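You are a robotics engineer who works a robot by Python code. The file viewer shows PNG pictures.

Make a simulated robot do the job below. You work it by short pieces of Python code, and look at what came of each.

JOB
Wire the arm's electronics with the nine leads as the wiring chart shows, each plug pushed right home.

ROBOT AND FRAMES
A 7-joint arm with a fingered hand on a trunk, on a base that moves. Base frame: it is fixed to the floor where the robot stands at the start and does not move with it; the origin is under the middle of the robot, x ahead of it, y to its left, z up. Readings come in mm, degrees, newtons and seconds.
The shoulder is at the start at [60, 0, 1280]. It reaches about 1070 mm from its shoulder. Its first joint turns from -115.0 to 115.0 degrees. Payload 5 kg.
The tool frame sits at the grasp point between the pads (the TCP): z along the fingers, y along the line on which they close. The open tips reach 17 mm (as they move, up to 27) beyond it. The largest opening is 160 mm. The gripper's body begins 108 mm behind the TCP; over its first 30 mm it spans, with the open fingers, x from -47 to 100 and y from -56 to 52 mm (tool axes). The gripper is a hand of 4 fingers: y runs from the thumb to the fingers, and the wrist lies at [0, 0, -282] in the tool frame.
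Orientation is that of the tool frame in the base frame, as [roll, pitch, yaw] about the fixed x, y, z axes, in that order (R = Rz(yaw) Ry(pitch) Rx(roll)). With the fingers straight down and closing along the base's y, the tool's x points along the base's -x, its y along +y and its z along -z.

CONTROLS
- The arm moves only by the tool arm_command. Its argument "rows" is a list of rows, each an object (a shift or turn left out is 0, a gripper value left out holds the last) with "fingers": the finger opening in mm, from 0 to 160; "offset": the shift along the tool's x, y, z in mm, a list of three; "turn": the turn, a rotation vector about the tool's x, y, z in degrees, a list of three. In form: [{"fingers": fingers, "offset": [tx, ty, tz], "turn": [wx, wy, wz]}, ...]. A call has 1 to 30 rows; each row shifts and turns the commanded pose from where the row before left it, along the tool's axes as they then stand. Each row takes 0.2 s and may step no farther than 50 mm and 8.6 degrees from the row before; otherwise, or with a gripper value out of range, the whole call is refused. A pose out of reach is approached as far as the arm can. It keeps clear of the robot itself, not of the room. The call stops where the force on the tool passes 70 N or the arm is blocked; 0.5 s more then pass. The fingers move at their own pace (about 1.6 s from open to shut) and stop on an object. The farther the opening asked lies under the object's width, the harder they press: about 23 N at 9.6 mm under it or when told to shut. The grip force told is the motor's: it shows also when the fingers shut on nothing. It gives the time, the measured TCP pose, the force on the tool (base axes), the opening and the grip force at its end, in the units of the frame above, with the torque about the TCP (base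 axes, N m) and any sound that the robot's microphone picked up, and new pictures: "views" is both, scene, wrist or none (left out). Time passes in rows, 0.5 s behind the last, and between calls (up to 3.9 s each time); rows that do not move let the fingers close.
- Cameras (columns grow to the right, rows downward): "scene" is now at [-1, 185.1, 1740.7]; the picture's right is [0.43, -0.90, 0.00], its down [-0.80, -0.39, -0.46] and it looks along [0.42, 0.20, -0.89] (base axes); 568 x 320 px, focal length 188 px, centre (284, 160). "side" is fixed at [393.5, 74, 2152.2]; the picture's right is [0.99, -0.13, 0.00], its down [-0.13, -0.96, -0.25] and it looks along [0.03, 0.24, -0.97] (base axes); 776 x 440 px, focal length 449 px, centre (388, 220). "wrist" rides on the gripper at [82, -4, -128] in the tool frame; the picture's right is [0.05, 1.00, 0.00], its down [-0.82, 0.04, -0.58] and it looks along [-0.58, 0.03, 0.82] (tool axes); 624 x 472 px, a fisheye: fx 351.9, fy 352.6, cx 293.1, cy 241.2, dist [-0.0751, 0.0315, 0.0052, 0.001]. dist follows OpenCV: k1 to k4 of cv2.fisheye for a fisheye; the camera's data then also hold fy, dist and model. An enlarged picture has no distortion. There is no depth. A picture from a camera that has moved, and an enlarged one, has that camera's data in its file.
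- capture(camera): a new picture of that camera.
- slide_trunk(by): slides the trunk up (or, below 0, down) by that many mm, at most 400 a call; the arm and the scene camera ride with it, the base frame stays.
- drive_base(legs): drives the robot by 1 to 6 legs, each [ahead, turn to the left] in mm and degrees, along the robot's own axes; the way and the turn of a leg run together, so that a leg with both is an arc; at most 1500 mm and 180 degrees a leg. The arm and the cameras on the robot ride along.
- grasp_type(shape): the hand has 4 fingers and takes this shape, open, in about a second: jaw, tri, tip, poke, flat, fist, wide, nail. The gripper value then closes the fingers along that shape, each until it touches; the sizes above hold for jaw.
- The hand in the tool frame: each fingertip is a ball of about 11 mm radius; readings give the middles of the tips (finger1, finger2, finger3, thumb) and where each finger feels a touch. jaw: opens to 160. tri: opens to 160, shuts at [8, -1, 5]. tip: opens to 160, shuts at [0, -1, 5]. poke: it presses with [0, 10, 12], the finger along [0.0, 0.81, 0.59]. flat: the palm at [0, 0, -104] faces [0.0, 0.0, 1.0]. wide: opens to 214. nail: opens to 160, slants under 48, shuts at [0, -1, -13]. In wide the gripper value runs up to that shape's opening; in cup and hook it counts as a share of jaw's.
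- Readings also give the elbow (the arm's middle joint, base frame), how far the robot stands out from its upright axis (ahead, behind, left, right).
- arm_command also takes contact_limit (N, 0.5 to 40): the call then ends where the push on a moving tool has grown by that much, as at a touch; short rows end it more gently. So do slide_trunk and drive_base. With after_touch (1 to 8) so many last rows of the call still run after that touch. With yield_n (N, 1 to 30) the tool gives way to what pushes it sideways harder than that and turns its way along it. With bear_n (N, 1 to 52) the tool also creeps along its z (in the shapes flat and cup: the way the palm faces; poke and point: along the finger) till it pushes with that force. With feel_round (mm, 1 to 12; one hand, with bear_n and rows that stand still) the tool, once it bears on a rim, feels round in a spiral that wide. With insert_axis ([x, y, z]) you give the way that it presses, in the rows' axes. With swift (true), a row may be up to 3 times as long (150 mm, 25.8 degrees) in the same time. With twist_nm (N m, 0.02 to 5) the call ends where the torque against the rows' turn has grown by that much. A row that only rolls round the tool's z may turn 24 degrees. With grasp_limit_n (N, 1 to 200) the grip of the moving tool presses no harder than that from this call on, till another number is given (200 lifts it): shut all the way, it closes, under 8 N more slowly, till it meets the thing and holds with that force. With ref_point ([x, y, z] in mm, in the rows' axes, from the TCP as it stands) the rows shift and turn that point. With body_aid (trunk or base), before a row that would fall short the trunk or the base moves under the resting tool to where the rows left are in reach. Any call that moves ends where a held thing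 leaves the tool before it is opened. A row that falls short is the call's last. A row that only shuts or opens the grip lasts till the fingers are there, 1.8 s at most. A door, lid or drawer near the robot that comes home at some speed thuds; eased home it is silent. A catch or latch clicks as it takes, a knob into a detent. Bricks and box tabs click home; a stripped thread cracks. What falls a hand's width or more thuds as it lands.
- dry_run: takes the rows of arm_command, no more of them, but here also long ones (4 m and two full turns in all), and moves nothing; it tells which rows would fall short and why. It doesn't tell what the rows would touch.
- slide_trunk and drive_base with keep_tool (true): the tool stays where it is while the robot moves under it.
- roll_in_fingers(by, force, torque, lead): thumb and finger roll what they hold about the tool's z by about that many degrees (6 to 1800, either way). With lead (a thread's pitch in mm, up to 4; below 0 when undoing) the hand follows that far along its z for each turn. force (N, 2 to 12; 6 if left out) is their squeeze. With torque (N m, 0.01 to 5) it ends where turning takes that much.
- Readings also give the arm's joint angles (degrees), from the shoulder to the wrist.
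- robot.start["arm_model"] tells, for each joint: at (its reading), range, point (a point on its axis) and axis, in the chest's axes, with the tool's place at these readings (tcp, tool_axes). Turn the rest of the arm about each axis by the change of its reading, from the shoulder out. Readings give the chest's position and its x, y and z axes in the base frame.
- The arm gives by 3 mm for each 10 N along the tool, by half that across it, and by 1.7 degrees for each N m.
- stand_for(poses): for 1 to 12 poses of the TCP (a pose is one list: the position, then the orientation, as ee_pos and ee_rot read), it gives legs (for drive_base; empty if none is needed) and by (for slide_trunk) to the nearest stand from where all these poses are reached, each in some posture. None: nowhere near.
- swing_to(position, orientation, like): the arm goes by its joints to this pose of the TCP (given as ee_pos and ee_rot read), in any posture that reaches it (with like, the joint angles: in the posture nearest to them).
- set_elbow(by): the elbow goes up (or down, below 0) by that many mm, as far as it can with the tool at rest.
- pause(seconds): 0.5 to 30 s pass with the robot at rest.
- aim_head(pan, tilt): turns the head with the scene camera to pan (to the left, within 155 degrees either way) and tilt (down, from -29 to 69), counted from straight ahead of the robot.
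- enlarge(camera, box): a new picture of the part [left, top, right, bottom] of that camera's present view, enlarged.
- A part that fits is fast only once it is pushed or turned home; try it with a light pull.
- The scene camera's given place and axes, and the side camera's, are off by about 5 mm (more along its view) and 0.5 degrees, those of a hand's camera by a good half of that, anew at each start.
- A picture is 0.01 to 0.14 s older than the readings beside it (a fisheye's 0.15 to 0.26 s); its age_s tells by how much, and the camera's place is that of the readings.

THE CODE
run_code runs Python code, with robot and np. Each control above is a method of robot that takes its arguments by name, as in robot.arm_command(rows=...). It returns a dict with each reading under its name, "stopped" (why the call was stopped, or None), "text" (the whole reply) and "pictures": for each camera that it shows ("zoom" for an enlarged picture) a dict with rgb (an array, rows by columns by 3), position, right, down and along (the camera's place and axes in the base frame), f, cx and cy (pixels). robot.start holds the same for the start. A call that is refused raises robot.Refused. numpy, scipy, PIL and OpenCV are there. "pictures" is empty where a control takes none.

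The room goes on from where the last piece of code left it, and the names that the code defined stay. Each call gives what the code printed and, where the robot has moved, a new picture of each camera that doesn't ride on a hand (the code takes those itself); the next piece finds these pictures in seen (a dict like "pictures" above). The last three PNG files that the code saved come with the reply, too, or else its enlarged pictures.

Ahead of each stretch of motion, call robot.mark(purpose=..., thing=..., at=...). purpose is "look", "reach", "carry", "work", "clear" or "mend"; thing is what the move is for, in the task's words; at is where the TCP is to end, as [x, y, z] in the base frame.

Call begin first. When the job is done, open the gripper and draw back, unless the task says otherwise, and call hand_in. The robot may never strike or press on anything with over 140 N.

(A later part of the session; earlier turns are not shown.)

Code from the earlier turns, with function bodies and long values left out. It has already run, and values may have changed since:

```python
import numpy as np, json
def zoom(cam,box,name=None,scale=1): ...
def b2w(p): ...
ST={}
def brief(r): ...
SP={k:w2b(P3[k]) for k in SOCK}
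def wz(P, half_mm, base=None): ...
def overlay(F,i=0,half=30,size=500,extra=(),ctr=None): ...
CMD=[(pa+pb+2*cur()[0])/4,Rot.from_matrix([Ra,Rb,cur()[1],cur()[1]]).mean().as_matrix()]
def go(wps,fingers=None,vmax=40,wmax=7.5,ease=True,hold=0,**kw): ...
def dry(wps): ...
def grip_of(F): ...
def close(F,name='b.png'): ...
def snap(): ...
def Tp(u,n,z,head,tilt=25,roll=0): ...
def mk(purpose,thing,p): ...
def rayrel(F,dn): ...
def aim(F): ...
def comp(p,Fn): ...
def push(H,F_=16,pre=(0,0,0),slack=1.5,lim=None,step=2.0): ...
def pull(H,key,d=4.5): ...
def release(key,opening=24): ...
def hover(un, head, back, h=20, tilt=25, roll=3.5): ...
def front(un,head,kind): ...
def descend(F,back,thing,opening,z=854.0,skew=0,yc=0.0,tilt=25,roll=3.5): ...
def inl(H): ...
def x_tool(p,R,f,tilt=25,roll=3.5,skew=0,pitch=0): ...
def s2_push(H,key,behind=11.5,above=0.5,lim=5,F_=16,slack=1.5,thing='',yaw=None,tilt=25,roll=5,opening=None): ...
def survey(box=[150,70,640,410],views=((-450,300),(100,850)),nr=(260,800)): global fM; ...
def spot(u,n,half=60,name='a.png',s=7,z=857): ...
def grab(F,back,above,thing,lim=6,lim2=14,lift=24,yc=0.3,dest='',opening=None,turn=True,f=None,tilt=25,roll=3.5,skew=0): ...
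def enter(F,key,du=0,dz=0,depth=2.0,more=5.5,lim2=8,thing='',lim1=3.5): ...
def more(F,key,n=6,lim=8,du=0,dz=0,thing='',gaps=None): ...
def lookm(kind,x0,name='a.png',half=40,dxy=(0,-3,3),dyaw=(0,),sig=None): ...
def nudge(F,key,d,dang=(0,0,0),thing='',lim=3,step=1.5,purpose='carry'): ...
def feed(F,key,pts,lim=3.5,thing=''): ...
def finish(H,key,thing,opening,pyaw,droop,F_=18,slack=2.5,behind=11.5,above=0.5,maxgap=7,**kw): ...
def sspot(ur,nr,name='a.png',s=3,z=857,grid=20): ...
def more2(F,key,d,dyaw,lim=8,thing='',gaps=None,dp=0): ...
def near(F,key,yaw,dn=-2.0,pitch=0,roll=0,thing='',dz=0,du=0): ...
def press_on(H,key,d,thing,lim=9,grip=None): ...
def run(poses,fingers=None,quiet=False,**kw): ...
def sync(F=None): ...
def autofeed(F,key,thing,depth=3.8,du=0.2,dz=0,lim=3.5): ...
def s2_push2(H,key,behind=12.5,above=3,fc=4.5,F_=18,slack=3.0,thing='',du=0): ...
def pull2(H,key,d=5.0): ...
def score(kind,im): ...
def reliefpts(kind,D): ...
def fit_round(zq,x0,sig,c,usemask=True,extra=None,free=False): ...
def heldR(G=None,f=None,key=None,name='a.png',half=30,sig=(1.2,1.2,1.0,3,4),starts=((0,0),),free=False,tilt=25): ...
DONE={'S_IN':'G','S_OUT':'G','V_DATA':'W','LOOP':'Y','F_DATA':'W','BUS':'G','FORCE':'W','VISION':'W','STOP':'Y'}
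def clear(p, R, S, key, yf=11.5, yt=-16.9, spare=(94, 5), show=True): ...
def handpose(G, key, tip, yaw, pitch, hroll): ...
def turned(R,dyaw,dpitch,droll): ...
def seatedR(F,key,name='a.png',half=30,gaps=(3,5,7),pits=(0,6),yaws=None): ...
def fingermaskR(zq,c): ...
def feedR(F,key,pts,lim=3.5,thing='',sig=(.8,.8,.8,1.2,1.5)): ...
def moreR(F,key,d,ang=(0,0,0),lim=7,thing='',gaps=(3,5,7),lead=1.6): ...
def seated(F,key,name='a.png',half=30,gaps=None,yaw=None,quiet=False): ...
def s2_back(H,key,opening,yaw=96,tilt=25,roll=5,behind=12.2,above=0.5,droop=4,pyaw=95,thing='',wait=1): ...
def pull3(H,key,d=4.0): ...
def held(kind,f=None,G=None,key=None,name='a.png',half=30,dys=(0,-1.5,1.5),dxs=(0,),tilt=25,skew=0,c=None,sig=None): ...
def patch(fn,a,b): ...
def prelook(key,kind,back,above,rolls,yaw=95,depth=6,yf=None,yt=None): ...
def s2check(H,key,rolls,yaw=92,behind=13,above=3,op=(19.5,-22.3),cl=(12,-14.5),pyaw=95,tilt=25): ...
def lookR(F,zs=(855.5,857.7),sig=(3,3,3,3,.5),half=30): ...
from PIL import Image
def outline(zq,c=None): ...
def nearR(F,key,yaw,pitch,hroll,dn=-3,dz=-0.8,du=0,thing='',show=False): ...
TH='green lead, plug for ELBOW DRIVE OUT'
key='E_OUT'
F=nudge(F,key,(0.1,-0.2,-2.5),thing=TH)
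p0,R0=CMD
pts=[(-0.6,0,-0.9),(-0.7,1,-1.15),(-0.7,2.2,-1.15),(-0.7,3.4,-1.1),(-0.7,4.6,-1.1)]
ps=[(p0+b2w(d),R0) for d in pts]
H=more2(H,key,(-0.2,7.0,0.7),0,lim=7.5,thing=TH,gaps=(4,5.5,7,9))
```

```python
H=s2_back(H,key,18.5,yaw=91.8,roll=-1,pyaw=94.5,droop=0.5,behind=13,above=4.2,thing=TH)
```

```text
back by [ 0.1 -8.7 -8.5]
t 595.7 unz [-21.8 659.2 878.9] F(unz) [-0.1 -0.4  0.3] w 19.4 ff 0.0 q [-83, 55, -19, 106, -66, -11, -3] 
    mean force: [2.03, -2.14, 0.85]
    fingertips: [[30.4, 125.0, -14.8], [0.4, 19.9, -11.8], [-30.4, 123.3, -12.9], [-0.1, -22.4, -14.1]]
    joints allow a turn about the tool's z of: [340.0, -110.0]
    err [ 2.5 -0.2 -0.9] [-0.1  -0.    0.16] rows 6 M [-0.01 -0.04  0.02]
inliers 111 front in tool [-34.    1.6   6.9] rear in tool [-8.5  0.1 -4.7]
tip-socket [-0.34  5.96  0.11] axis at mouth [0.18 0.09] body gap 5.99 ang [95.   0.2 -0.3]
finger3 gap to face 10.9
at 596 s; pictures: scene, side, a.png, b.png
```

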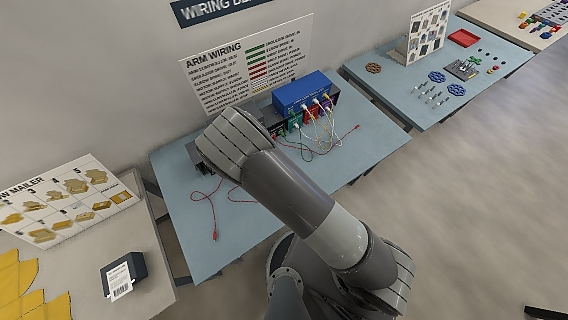

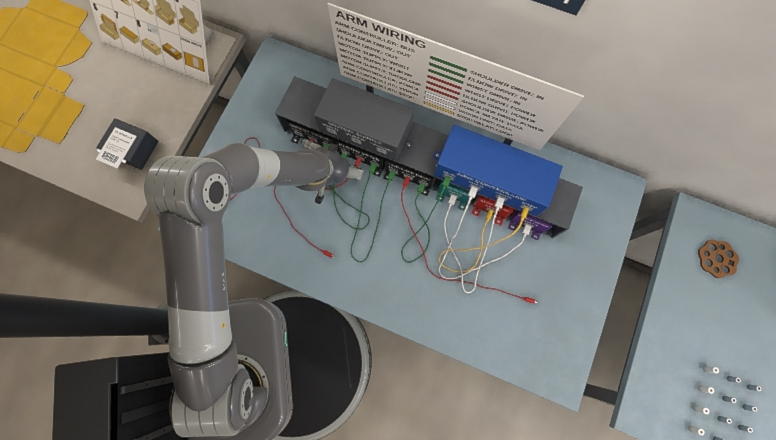

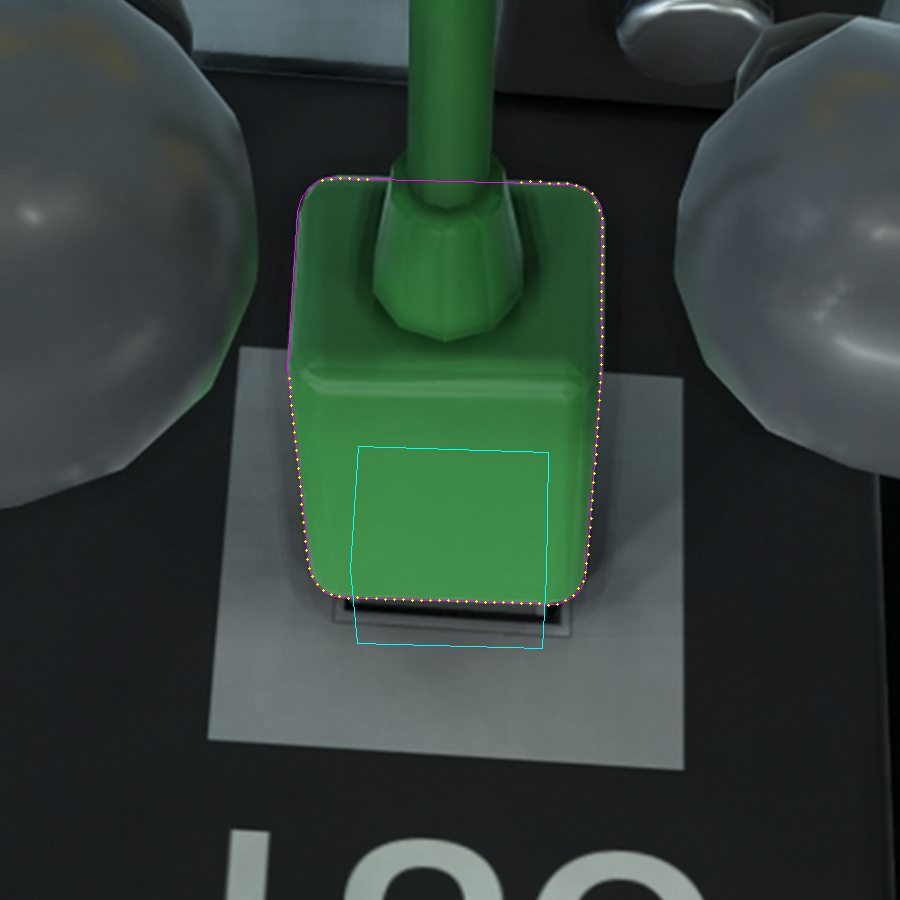

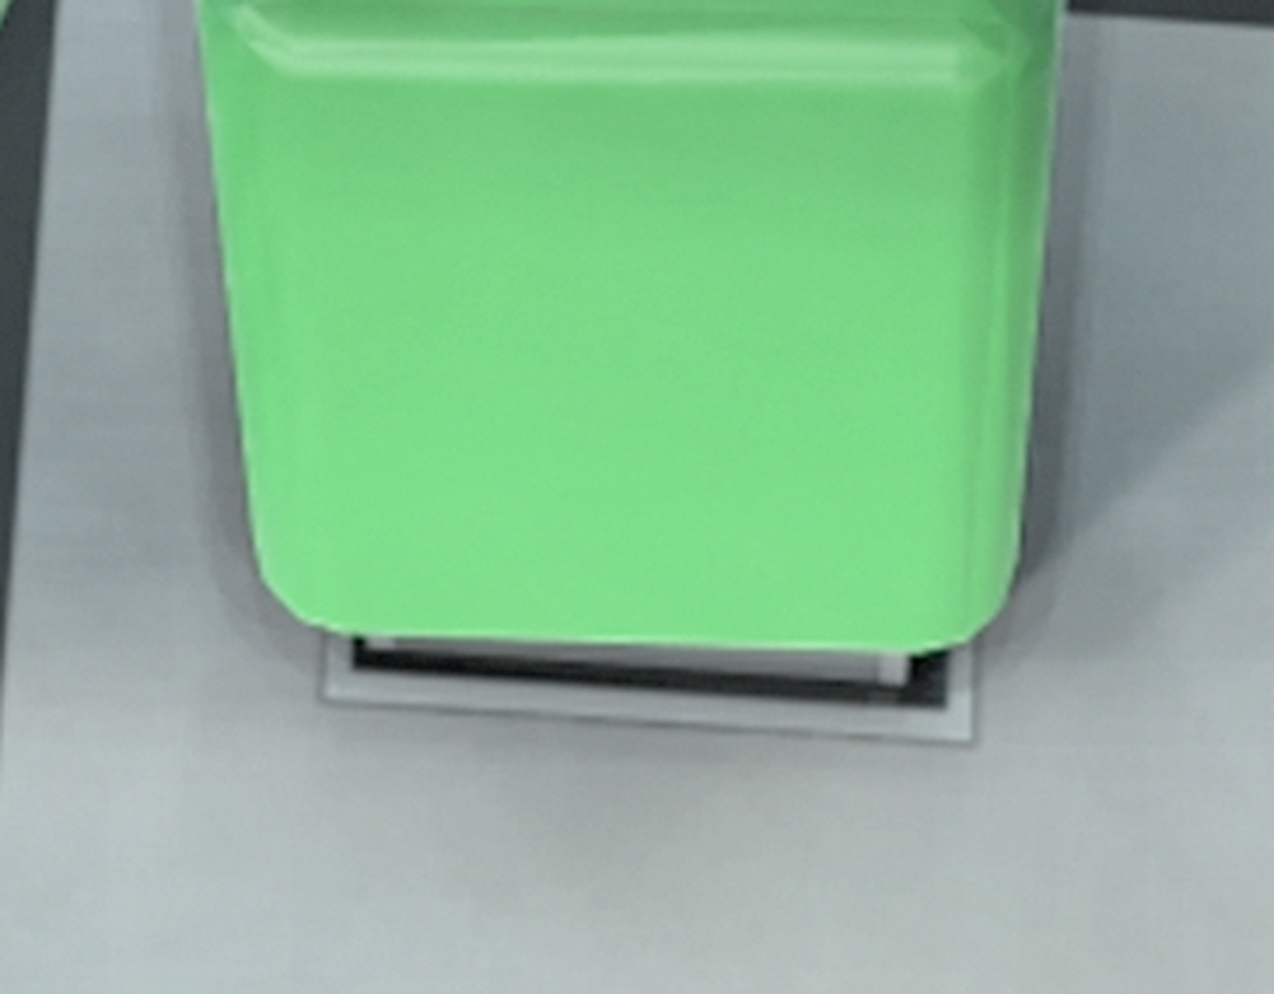

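```python
H=s2_push2(H,key,above=3.6,thing=TH,du=0.2)
print(H['snap'])
if H['snap']: H=pull2(H,key,d=4.5)
```

```text
shift [-0.9 -1.4 -0.2] straighten [-3.7  0.   0.5] gap 6.0
closed 7.2 11.6 [[29.7, 122.9, -12.3], [-0.2, 10.9, -12.8], [-29.4, 119.6, -9.7], [-0.7, -16.6, -14.8]] None
t 599.1 unz [-25.3 665.2 879.2] F(unz) [  1.2 -17.4  -1.2] w 4.7 ff 0.0 q [-79, 54, -14, 104, -74, -6, 0] 
    fingertips: [[29.7, 122.9, -12.3], [0.5, 13.2, -12.4], [-30.1, 124.3, -13.2], [0.1, -14.5, -14.6]]
    touch: [-, -, -, [-7.9, -7.3, -2.3]]
    joints allow a turn about the tool's z of: [340.0, -160.0]
    heard: snap
    err [ 3.  -6.8 -1.7] [-0.4   0.08  0.1 ] rows 10 M [ 0.11 -0.01 -0.08]
inliers 48 front in tool [-33.5  -1.1   7. ] rear in tool [-8.  -0.  -4.6]
tip-socket [-0.09 12.15  0.04] axis at mouth [-0.14  0.03] body gap -0.15 ang [89.8  0.  -0.8]
finger3 gap to face 4.6
True
pinch 0.1 3.3 [-0.9 -0.8  0.1]
t 602.3 unz [-25.8 661.2 879.4] F(unz) [-3.6  0.2  2.1] w 0.1 ff 5.3 q [-82, 54, -18, 105, -67, -10, -2] 
    mean force: [-2.32, 2.83, 1.59]
    fingertips: [[30.2, 106.5, -1.7], [-0.5, 10.4, -10.5], [-30.4, 112.3, -5.8], [-0.3, -13.2, -13.9]]
    touch: [-, [-5.0, 2.3, -3.1], [-27.9, 107.7, 1.9], [-6.9, -4.3, -1.7]]
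    joints allow a turn about the tool's z of: [340.0, -110.0]
    err [ 0.5  1.  -0.7] [0.08 0.55 0.41] rows 3 M [0.   0.23 0.08]
inliers 48 front in tool [-36.3  -1.4   9.3] rear in tool [-11.   -0.1  -2.6]
tip-socket [-0.05 11.93  0.01] axis at mouth [-0.14  0.05] body gap 0.07 ang [89.6 -0.2 -0.7]
finger3 gap to face 5.2
at 602 s; pictures: scene, side, b.png, a.png
```

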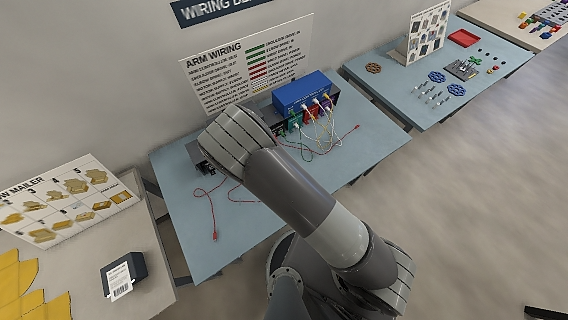

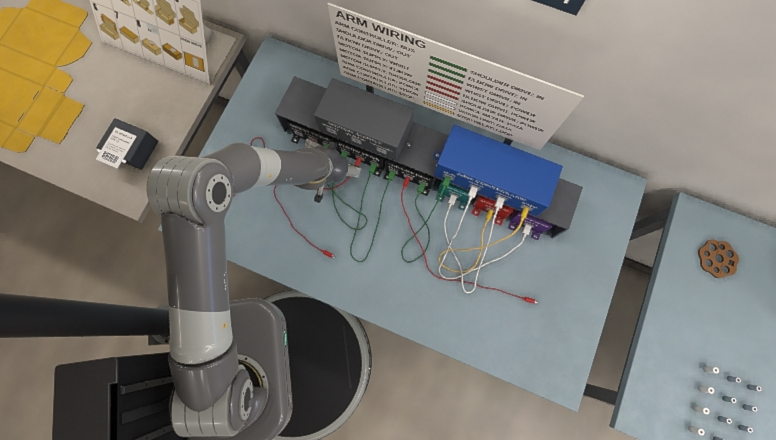

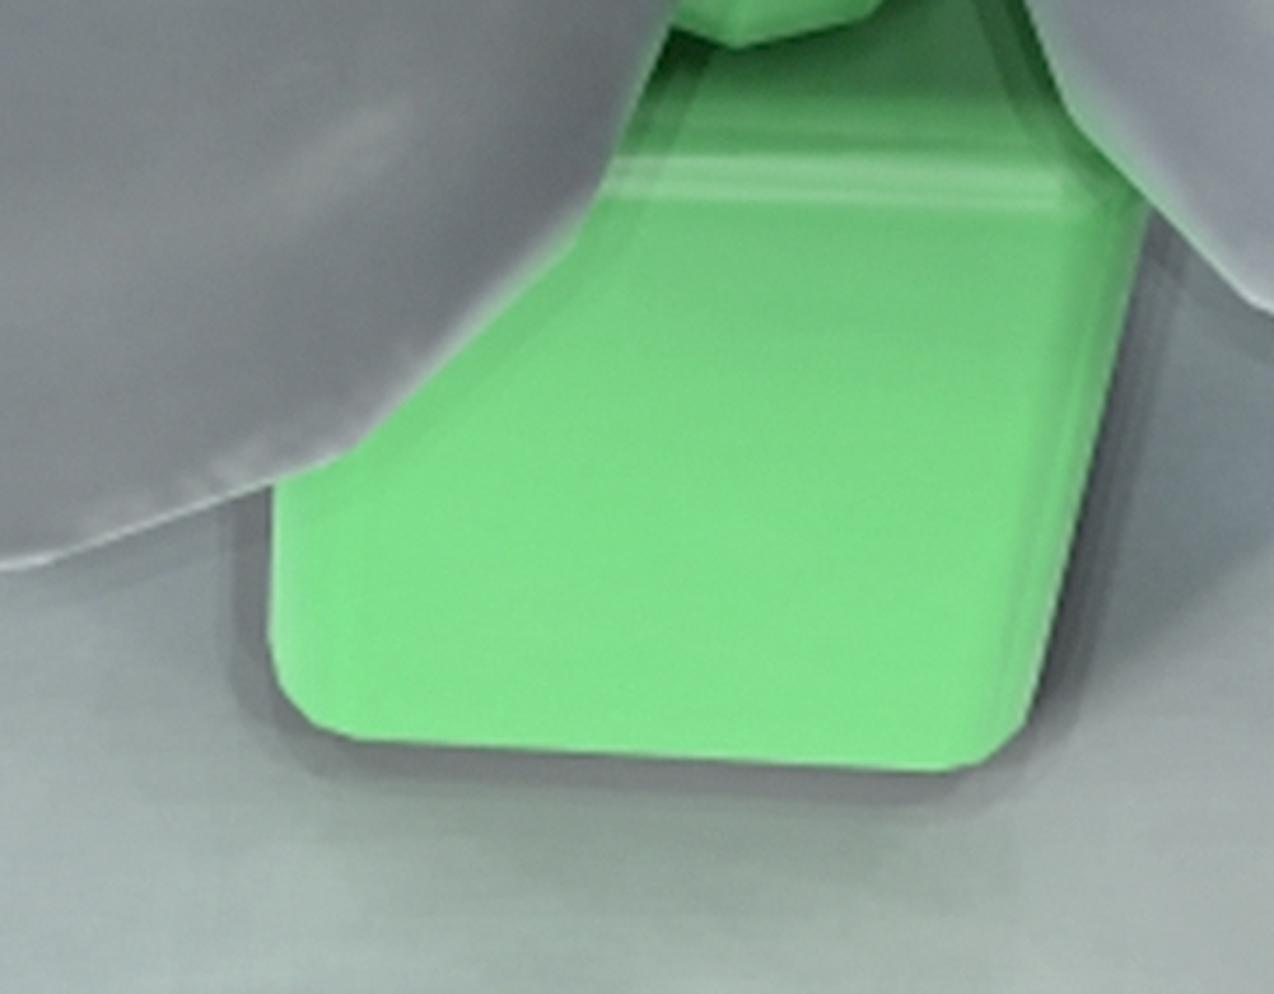

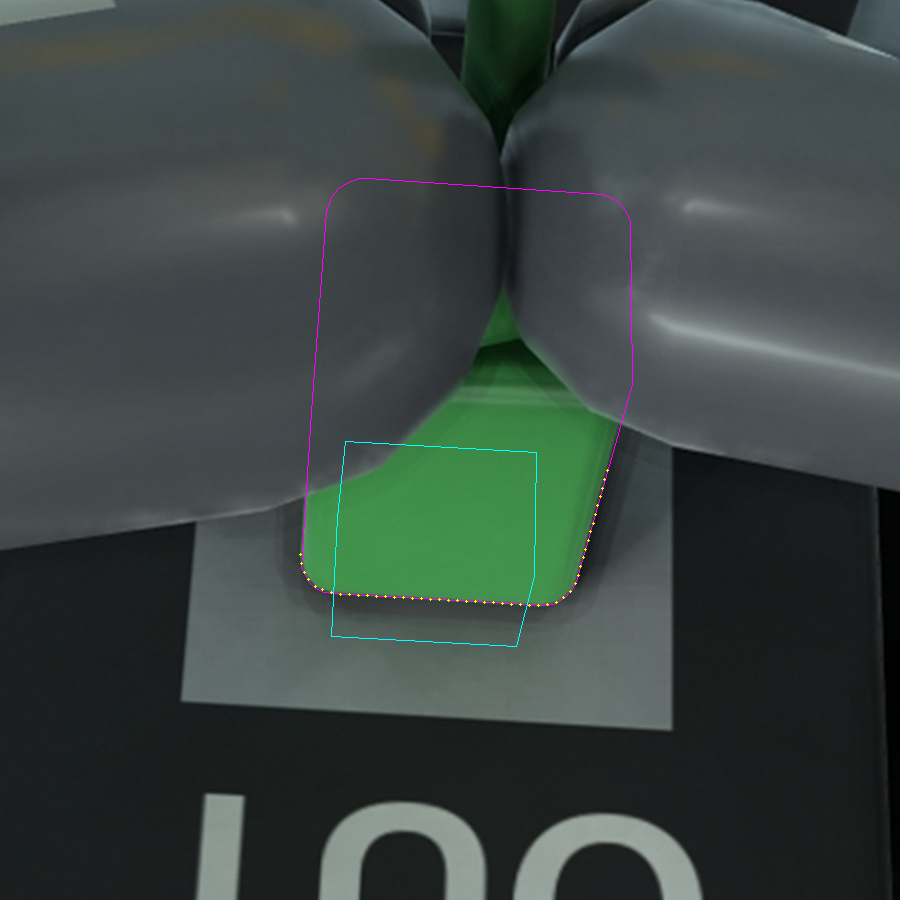

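```python
release('ELBOW DRIVE OUT',21)
H=seated(H,key,gaps=(0.3,2.5),yaw=90.5); DONE['E_OUT']='G'
brief(ST)
survey(views=((-100,750),),nr=(260,780))
c=snap(); ims=[]
for k in ('W_PWR','W_IN','E_PWR','E_IN'):
    z=wz(b2w(SP[k]+[0,-12,0]),28,c); ims.append(Image.fromarray(z['rgb']).rotate(180).resize((450,450)))
I=Image.new('RGB',(1800,450)); [I.paste(m,(450*i,0)) for i,m in enumerate(ims)]; I.save('c.png')
```

```text
inliers 114 front in tool [-40.8  -0.7  31.6] rear in tool [-15.5   0.4  19.7]
tip-socket [-0.05 11.7   0.08] axis at mouth [-0.08  0.16] body gap 0.30 ang [89.9 -0.4 -0.8]
finger3 gap to face 22.6
t 604.2 unz [-26.6 645.7 897.5] F(unz) [ 0.3 -1.   0.2] w 21.2 ff 0.1 q [-84, 51, -19, 109, -66, -10, -3] 
    fingertips: [[30.1, 124.7, -15.2], [0.5, 21.2, -12.1], [-30.9, 124.7, -15.2], [0.6, -23.1, -13.1]]
    joints allow a turn about the tool's z of: [340.0, -100.0]
at 604 s; pictures: scene, side, a.png, b.png, c.png
```

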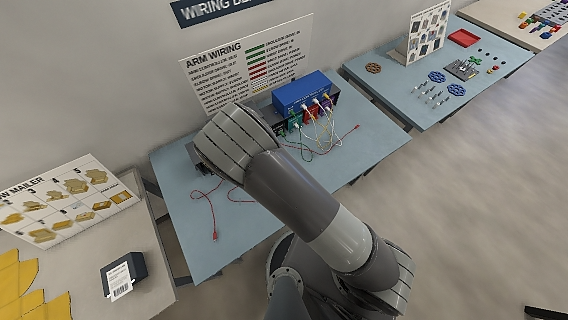

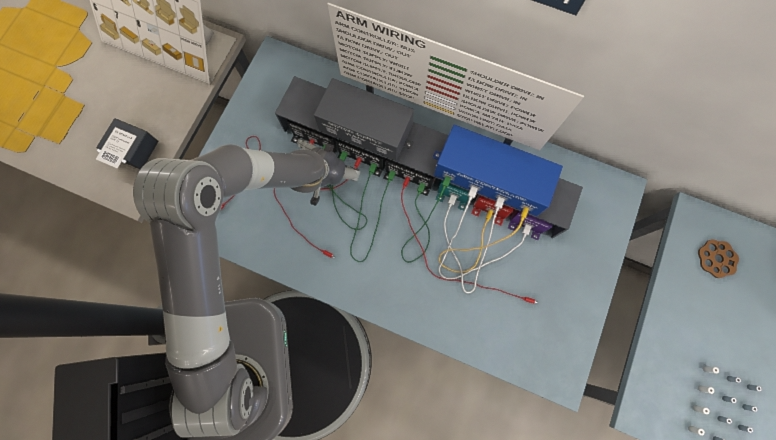

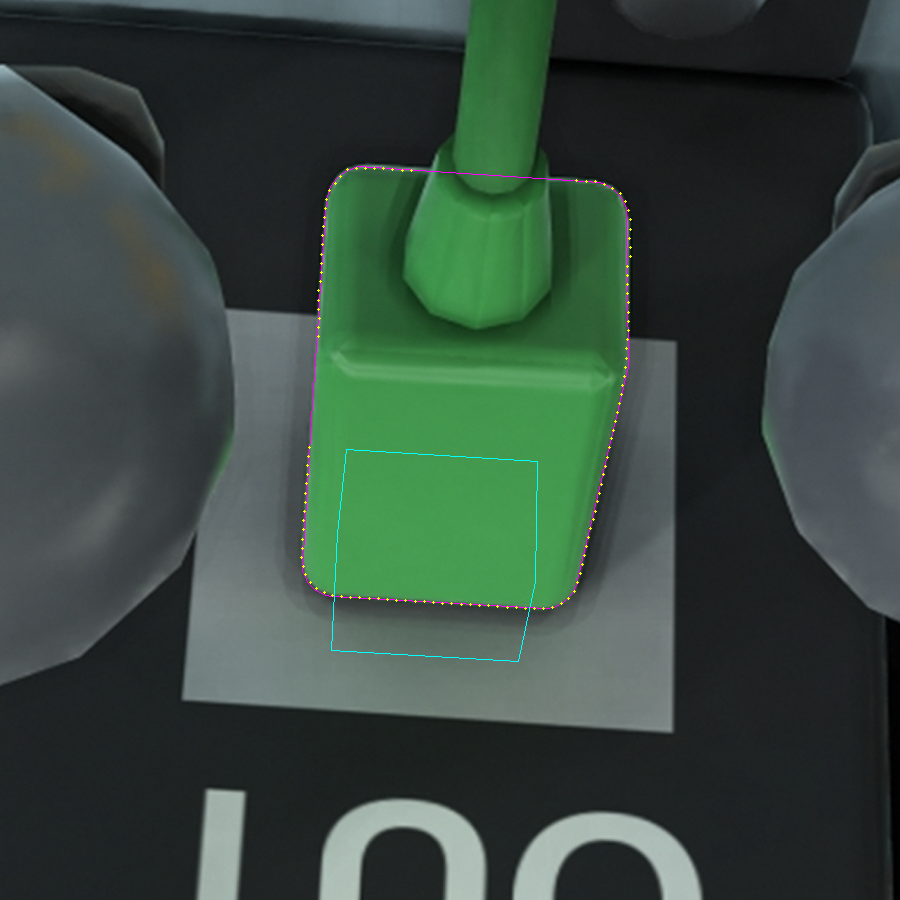

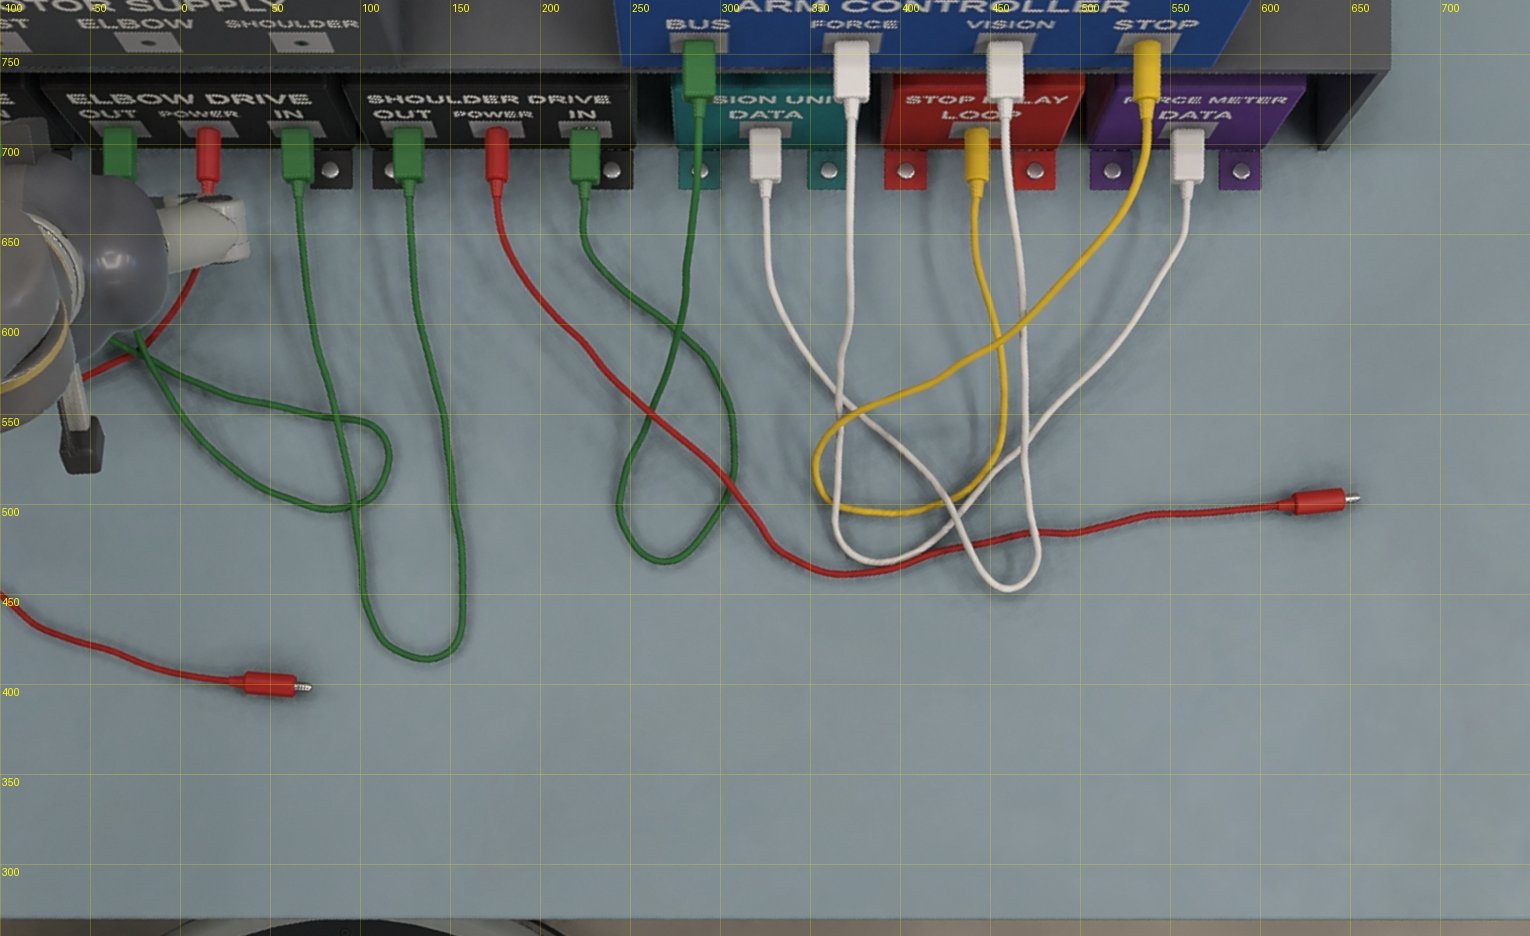

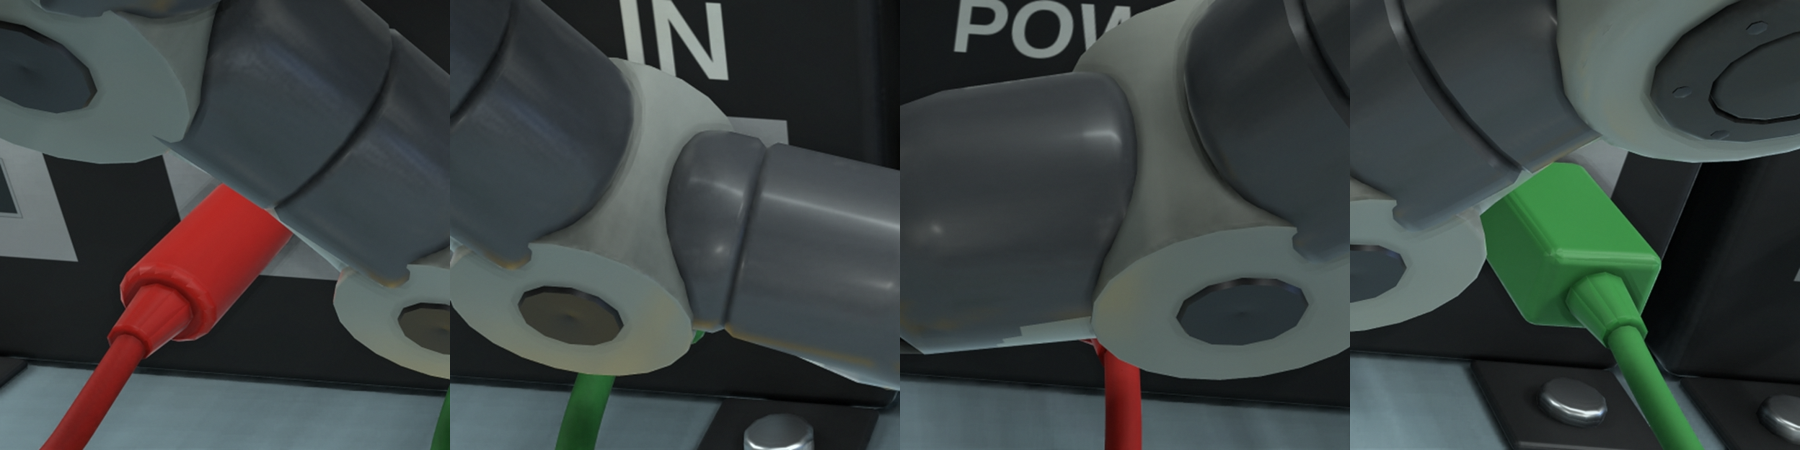

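```python
z=zoom('side',[320,0,600,160]); Image.fromarray(z['rgb'] if isinstance(z,dict) else z).resize((1400,800),Image.BICUBIC).rotate(19,expand=False).save('a.png')
zc=spot(630,502,45,'b.png',8)
print({k:SP[k].round(1) for k in ('M_S','M_E','M_W')})
```

```text
{'M_S': array([  95.4,  698.1, 1011.3]), 'M_E': array([  20.6,  698.1, 1011.3]), 'M_W': array([ -54.2,  698.2, 1011.3])}
at 604 s; pictures: a.png, b.png
```

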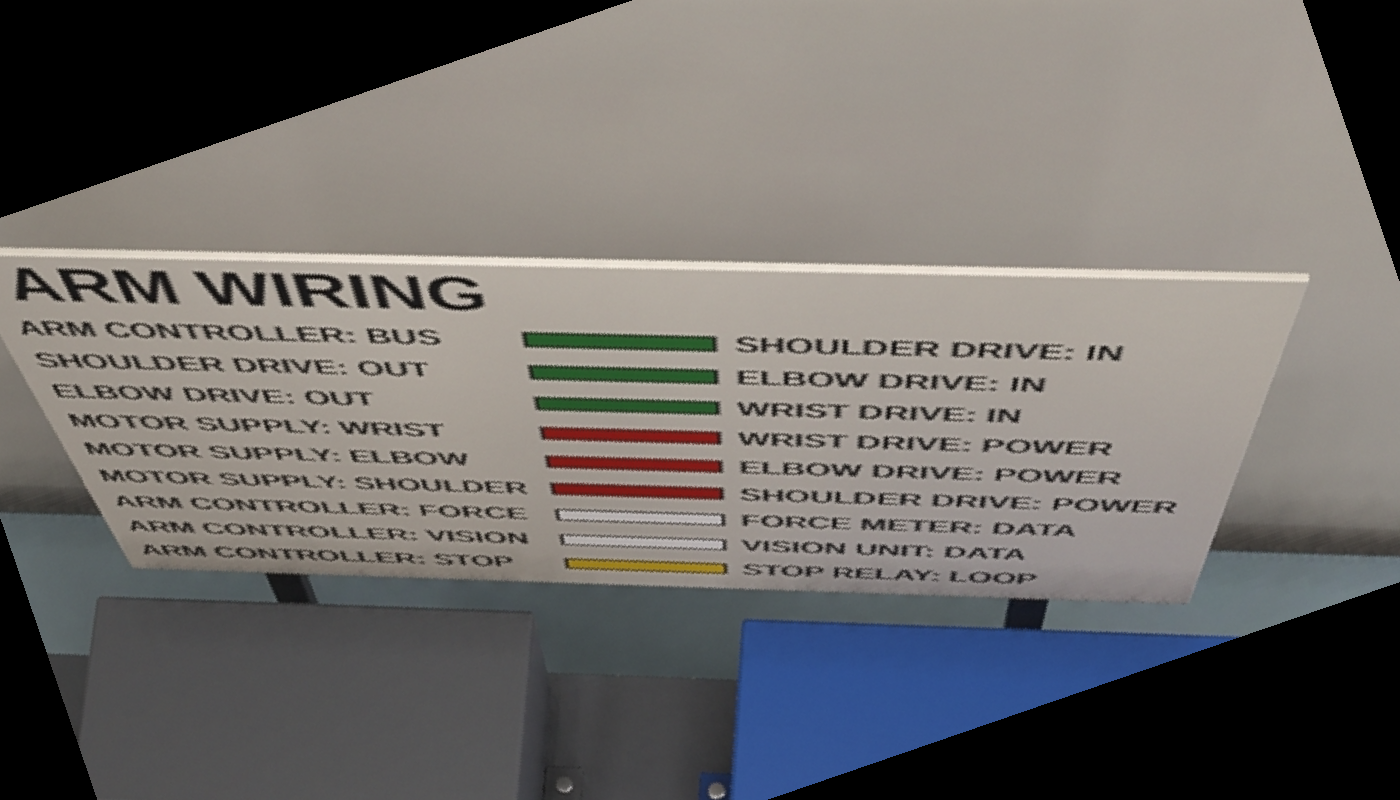

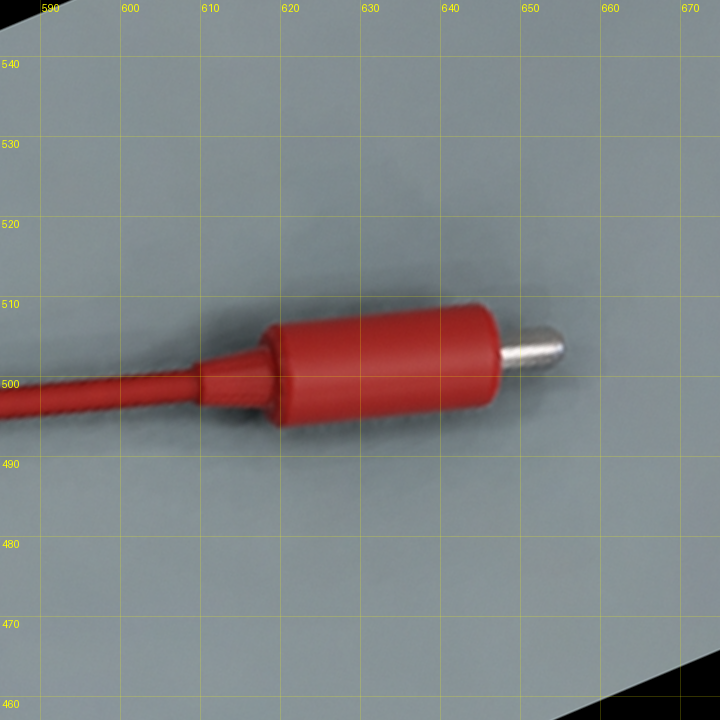

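```python
sync(H)
TH='red lead, plug for MOTOR SUPPLY SHOULDER'; key='M_S'
un,hd=(632.5,501.4),5.7
hv=hover(un,hd,27.5,roll=3.5)
w=[Tp(-12,592,945,87),Tp(150,450,985,60),Tp(400,385,980,28),Tp(592,462,930,8,roll=2),hv]
w2=[Tp(590,425,893,20),Tp(500,380,912,50),Tp(350,390,960,80),Tp(200,470,1010,92),Tp(100,600,1024,95),Tp(98,652,1013,95)]
r=dry(w+w2)
if 'every row' in r['text']:
    mk('reach',TH,hv[0]); r=go(w,fingers=19,vmax=42,hold=2)
    F=lookm('R',front(un,hd,'R'))
```

```text
every row is in reach

t 609.6 unz [614.9 500.9 876.1] F(unz) [-0.2  1.1 -0.4] w 18.2 ff 0.0 q [-43, 74, -47, 80, -106, -32, 99] 
    mean force: [0.13, -0.18, 0.02]
    fingertips: [[30.3, 123.7, -13.6], [0.2, 20.2, -10.7], [-30.9, 124.7, -15.2], [-0.2, -23.4, -13.1]]
    joints allow a turn about the tool's z of: [70.0, -300.0]
    err [-2.2  1.   2.1] [-0.06  0.05  0.03] rows 24 M [ 0.02 -0.02  0.01]
inl 136 x [650.8 503.6 857.3   5.7   1.3  -0. ] tcp [615.9 502.3 878.1] back 34.3 y at grip -3.4
at 610 s; pictures: scene, side, a.png
```

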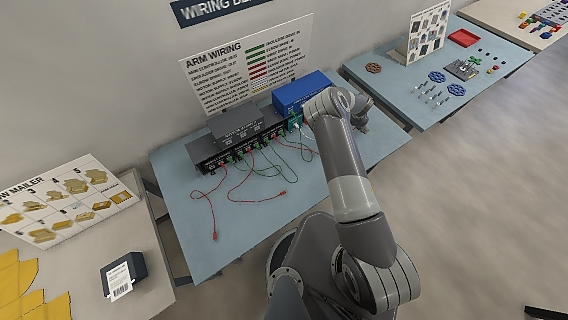

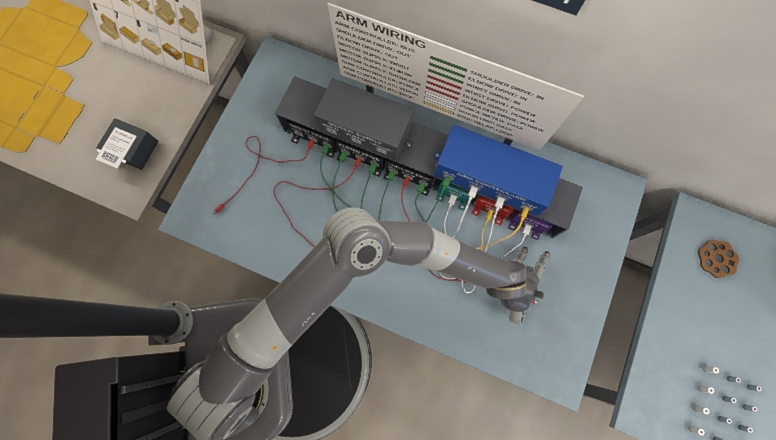

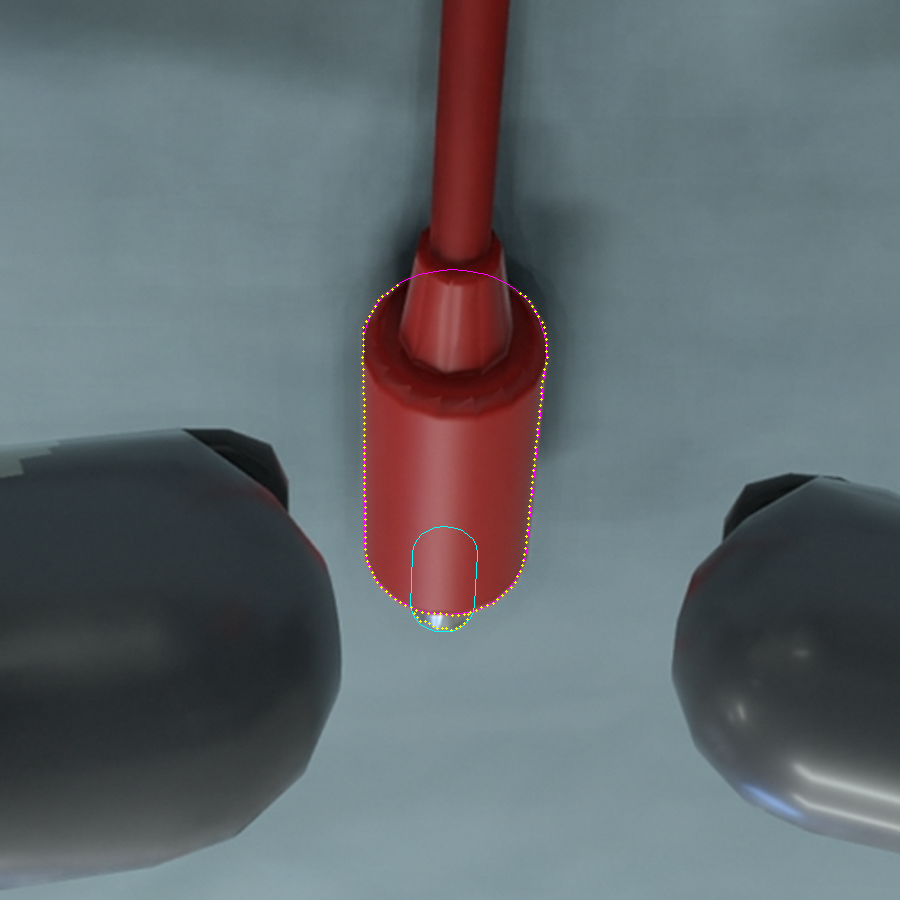

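```python
sync(F)
F=descend(F,28.5,TH,19,z=857,roll=3.5,yc=-0.5)
F2=lookR(F)
```

```text
t 611.2 unz [623.5 498.7 855.7] F(unz) [-0.9  0.3 -0.3] w 18.2 ff 0.1 q [-41, 77, -46, 78, -105, -31, 99] 
    fingertips: [[30.3, 123.7, -13.6], [0.2, 20.2, -10.7], [-30.9, 124.7, -15.2], [-0.2, -23.4, -13.1]]
    joints allow a turn about the tool's z of: [70.0, -300.0]
    err [ 1.6 -1.9 -1.3] [-0.07  0.25  0.21] rows 6 M [-0.   -0.01 -0.01]
R fit [650.86 503.16 857.05   5.68   1.48   0.  ] sd [0.42 0.08 0.19 0.16 0.4  0.01] n 136 med 0.38
tcp cam [623.9 499.1 855.6] front in tool [-25.3   1.3  10.2] axis in tool [-0.918 -0.004  0.396]
back 27.3 y at grip 1.4 axis above tcp 1.4
855.5 237 247 [649.77 502.95 857.61   5.75   1.     0.  ] [0.33 0.06 0.16 0.09 0.27]
857.7 238 247 [649.67 502.93 857.65   5.75   0.94   0.  ] [0.34 0.06 0.16 0.09 0.27]
tcp [623.9 499.1 855.6] back 26.1 y at grip 1.3 axis above tcp 2.0
at 611 s; pictures: scene, side, a.png
```

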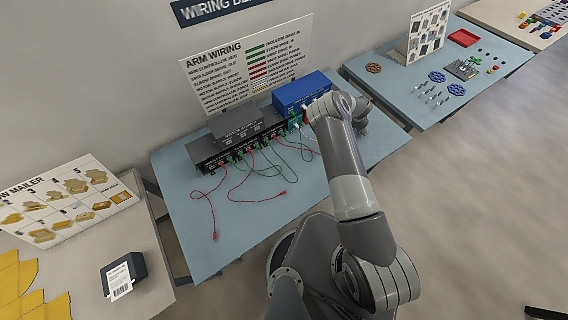

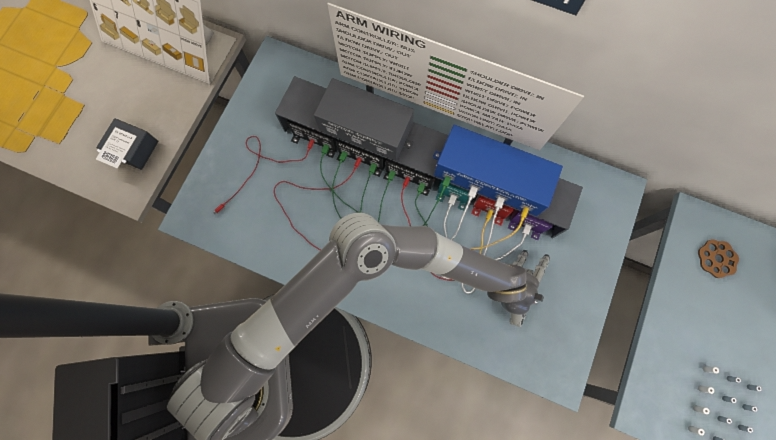

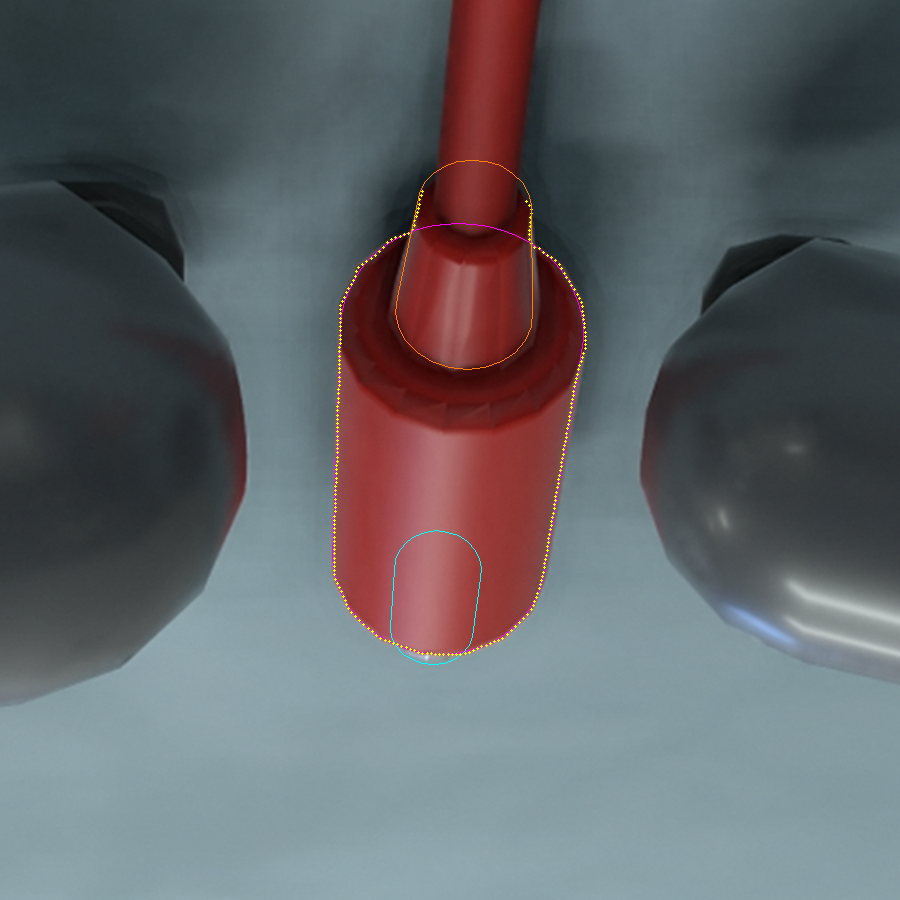

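```python
F=grab(F2,26.9,3.0,TH,lim=8,lim2=15,yc=0,roll=3.5,skew=0.5)
G=grip_of(F); F=heldR(G=G,starts=((0,0),(0,2),(0,4)),sig=(1.2,1.2,1.0,2,3),half=26)
```

```text
shift [-1.   1.2 -1. ]
down [622.6 500.1 854.4] [0.1 0.5 0. ] None None
shut 4.7 8.0 [[30.1, 116.0, -7.4], [0.3, 11.0, -12.5], [-29.4, 100.8, 1.7], [0.2, -16.8, -13.8]] [[34.3, 114.5, 0.9], [-1.6, 4.4, -2.1], None, [-1.6, -8.6, -1.2]]
t 615.5 unz [621.5 499.9 878.9] F(unz) [0.6 1.2 0.1] w 2.3 ff 14.9 q [-42, 74, -47, 80, -106, -32, 98] 
    fingertips: [[30.0, 99.2, 2.3], [0.5, 11.1, -11.0], [-30.5, 94.8, 6.1], [0.5, -17.6, -13.0]]
    touch: [-, [-1.3, 3.3, -2.0], -, [-2.0, -9.9, -0.1]]
    joints allow a turn about the tool's z of: [70.0, -300.0]
    err [ 0.7 -1.9 -1.1] [-0.08  0.24  0.18] rows 3 M [-0.   -0.01 -0.02]
inl 92 / 102 x [648.9 502.3 881.4   7.    0.6   0. ] sd [0.94 0.17 0.42 0.14 0.66] front in tool [-25.   -1.2   9.9] axis in tool [-0.912  0.008  0.41 ] back 26.9 above 1.2 
inl 112 / 126 x [649.2 502.4 881.2   7.    0.9   0. ] sd [0.91 0.17 0.41 0.12 0.64] front in tool [-25.3  -1.2  10.1] axis in tool [-0.914  0.008  0.405] back 27.2 above 0.9
at 615 s; pictures: scene, side, a.png
```

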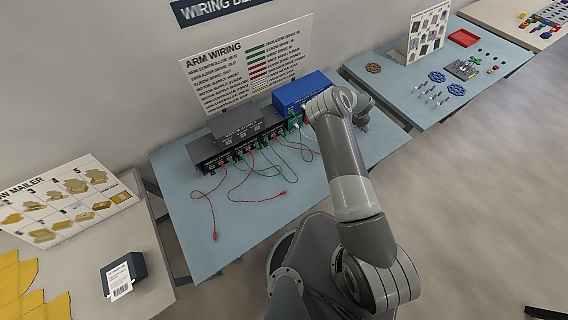

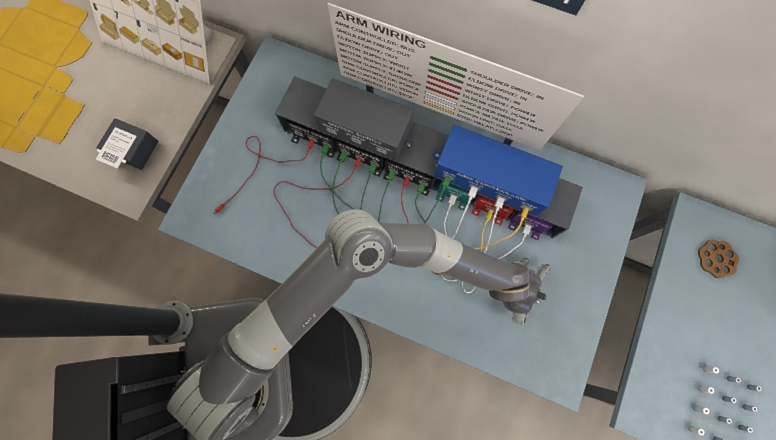

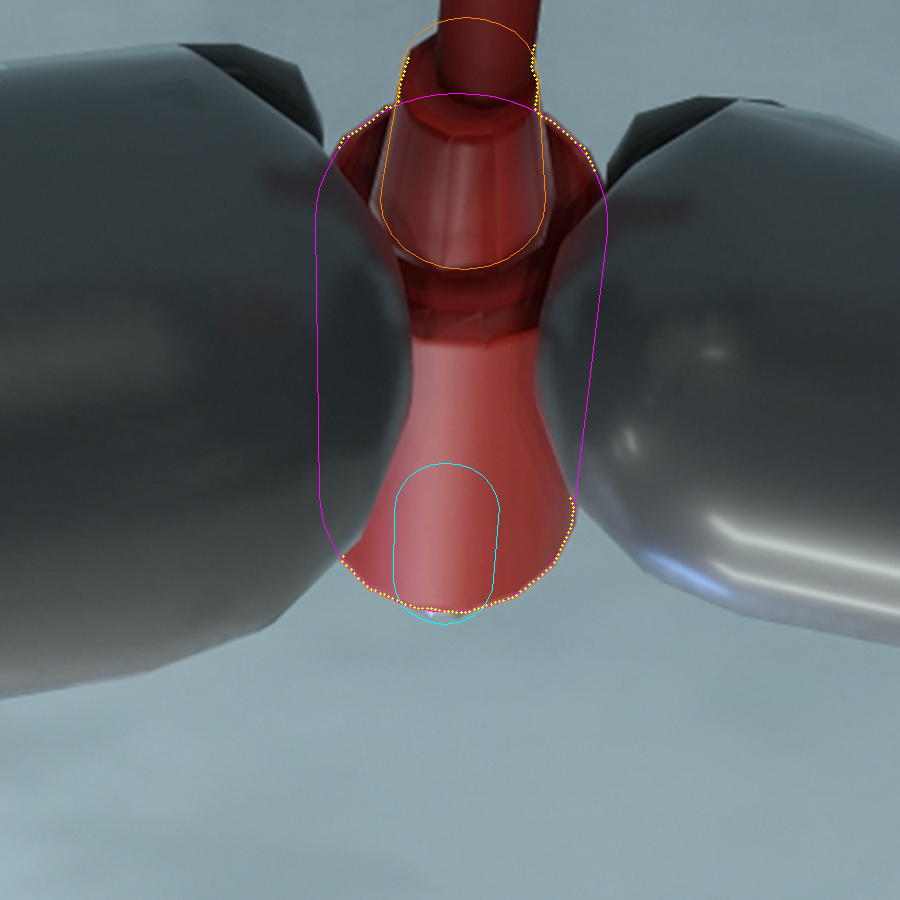

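```python
Fo=F; G=grip_of(F); F=heldR(G=G,starts=((0,0),),sig=(2,2,2,2,3),half=26,name=None)
a=np.array(overlay(Fo,0,22,800,ctr=Fo['P']-Fo['R'][:,0]*12)); b=np.array(overlay(F,0,22,800,ctr=Fo['P']-Fo['R'][:,0]*12))
Image.fromarray(np.clip((np.hstack([a,b])/255.)**.65*290,0,255).astype(np.uint8)).save('a.png')
```

```text
inl 113 / 127 x [650.6 502.6 880.6   6.9   1.8   0. ] sd [1.28 0.23 0.57 0.12 0.9 ] front in tool [-26.3  -1.2  11.3] axis in tool [-0.92   0.008  0.391] back 28.6 above -0.2
at 615 s; pictures: a.png
```

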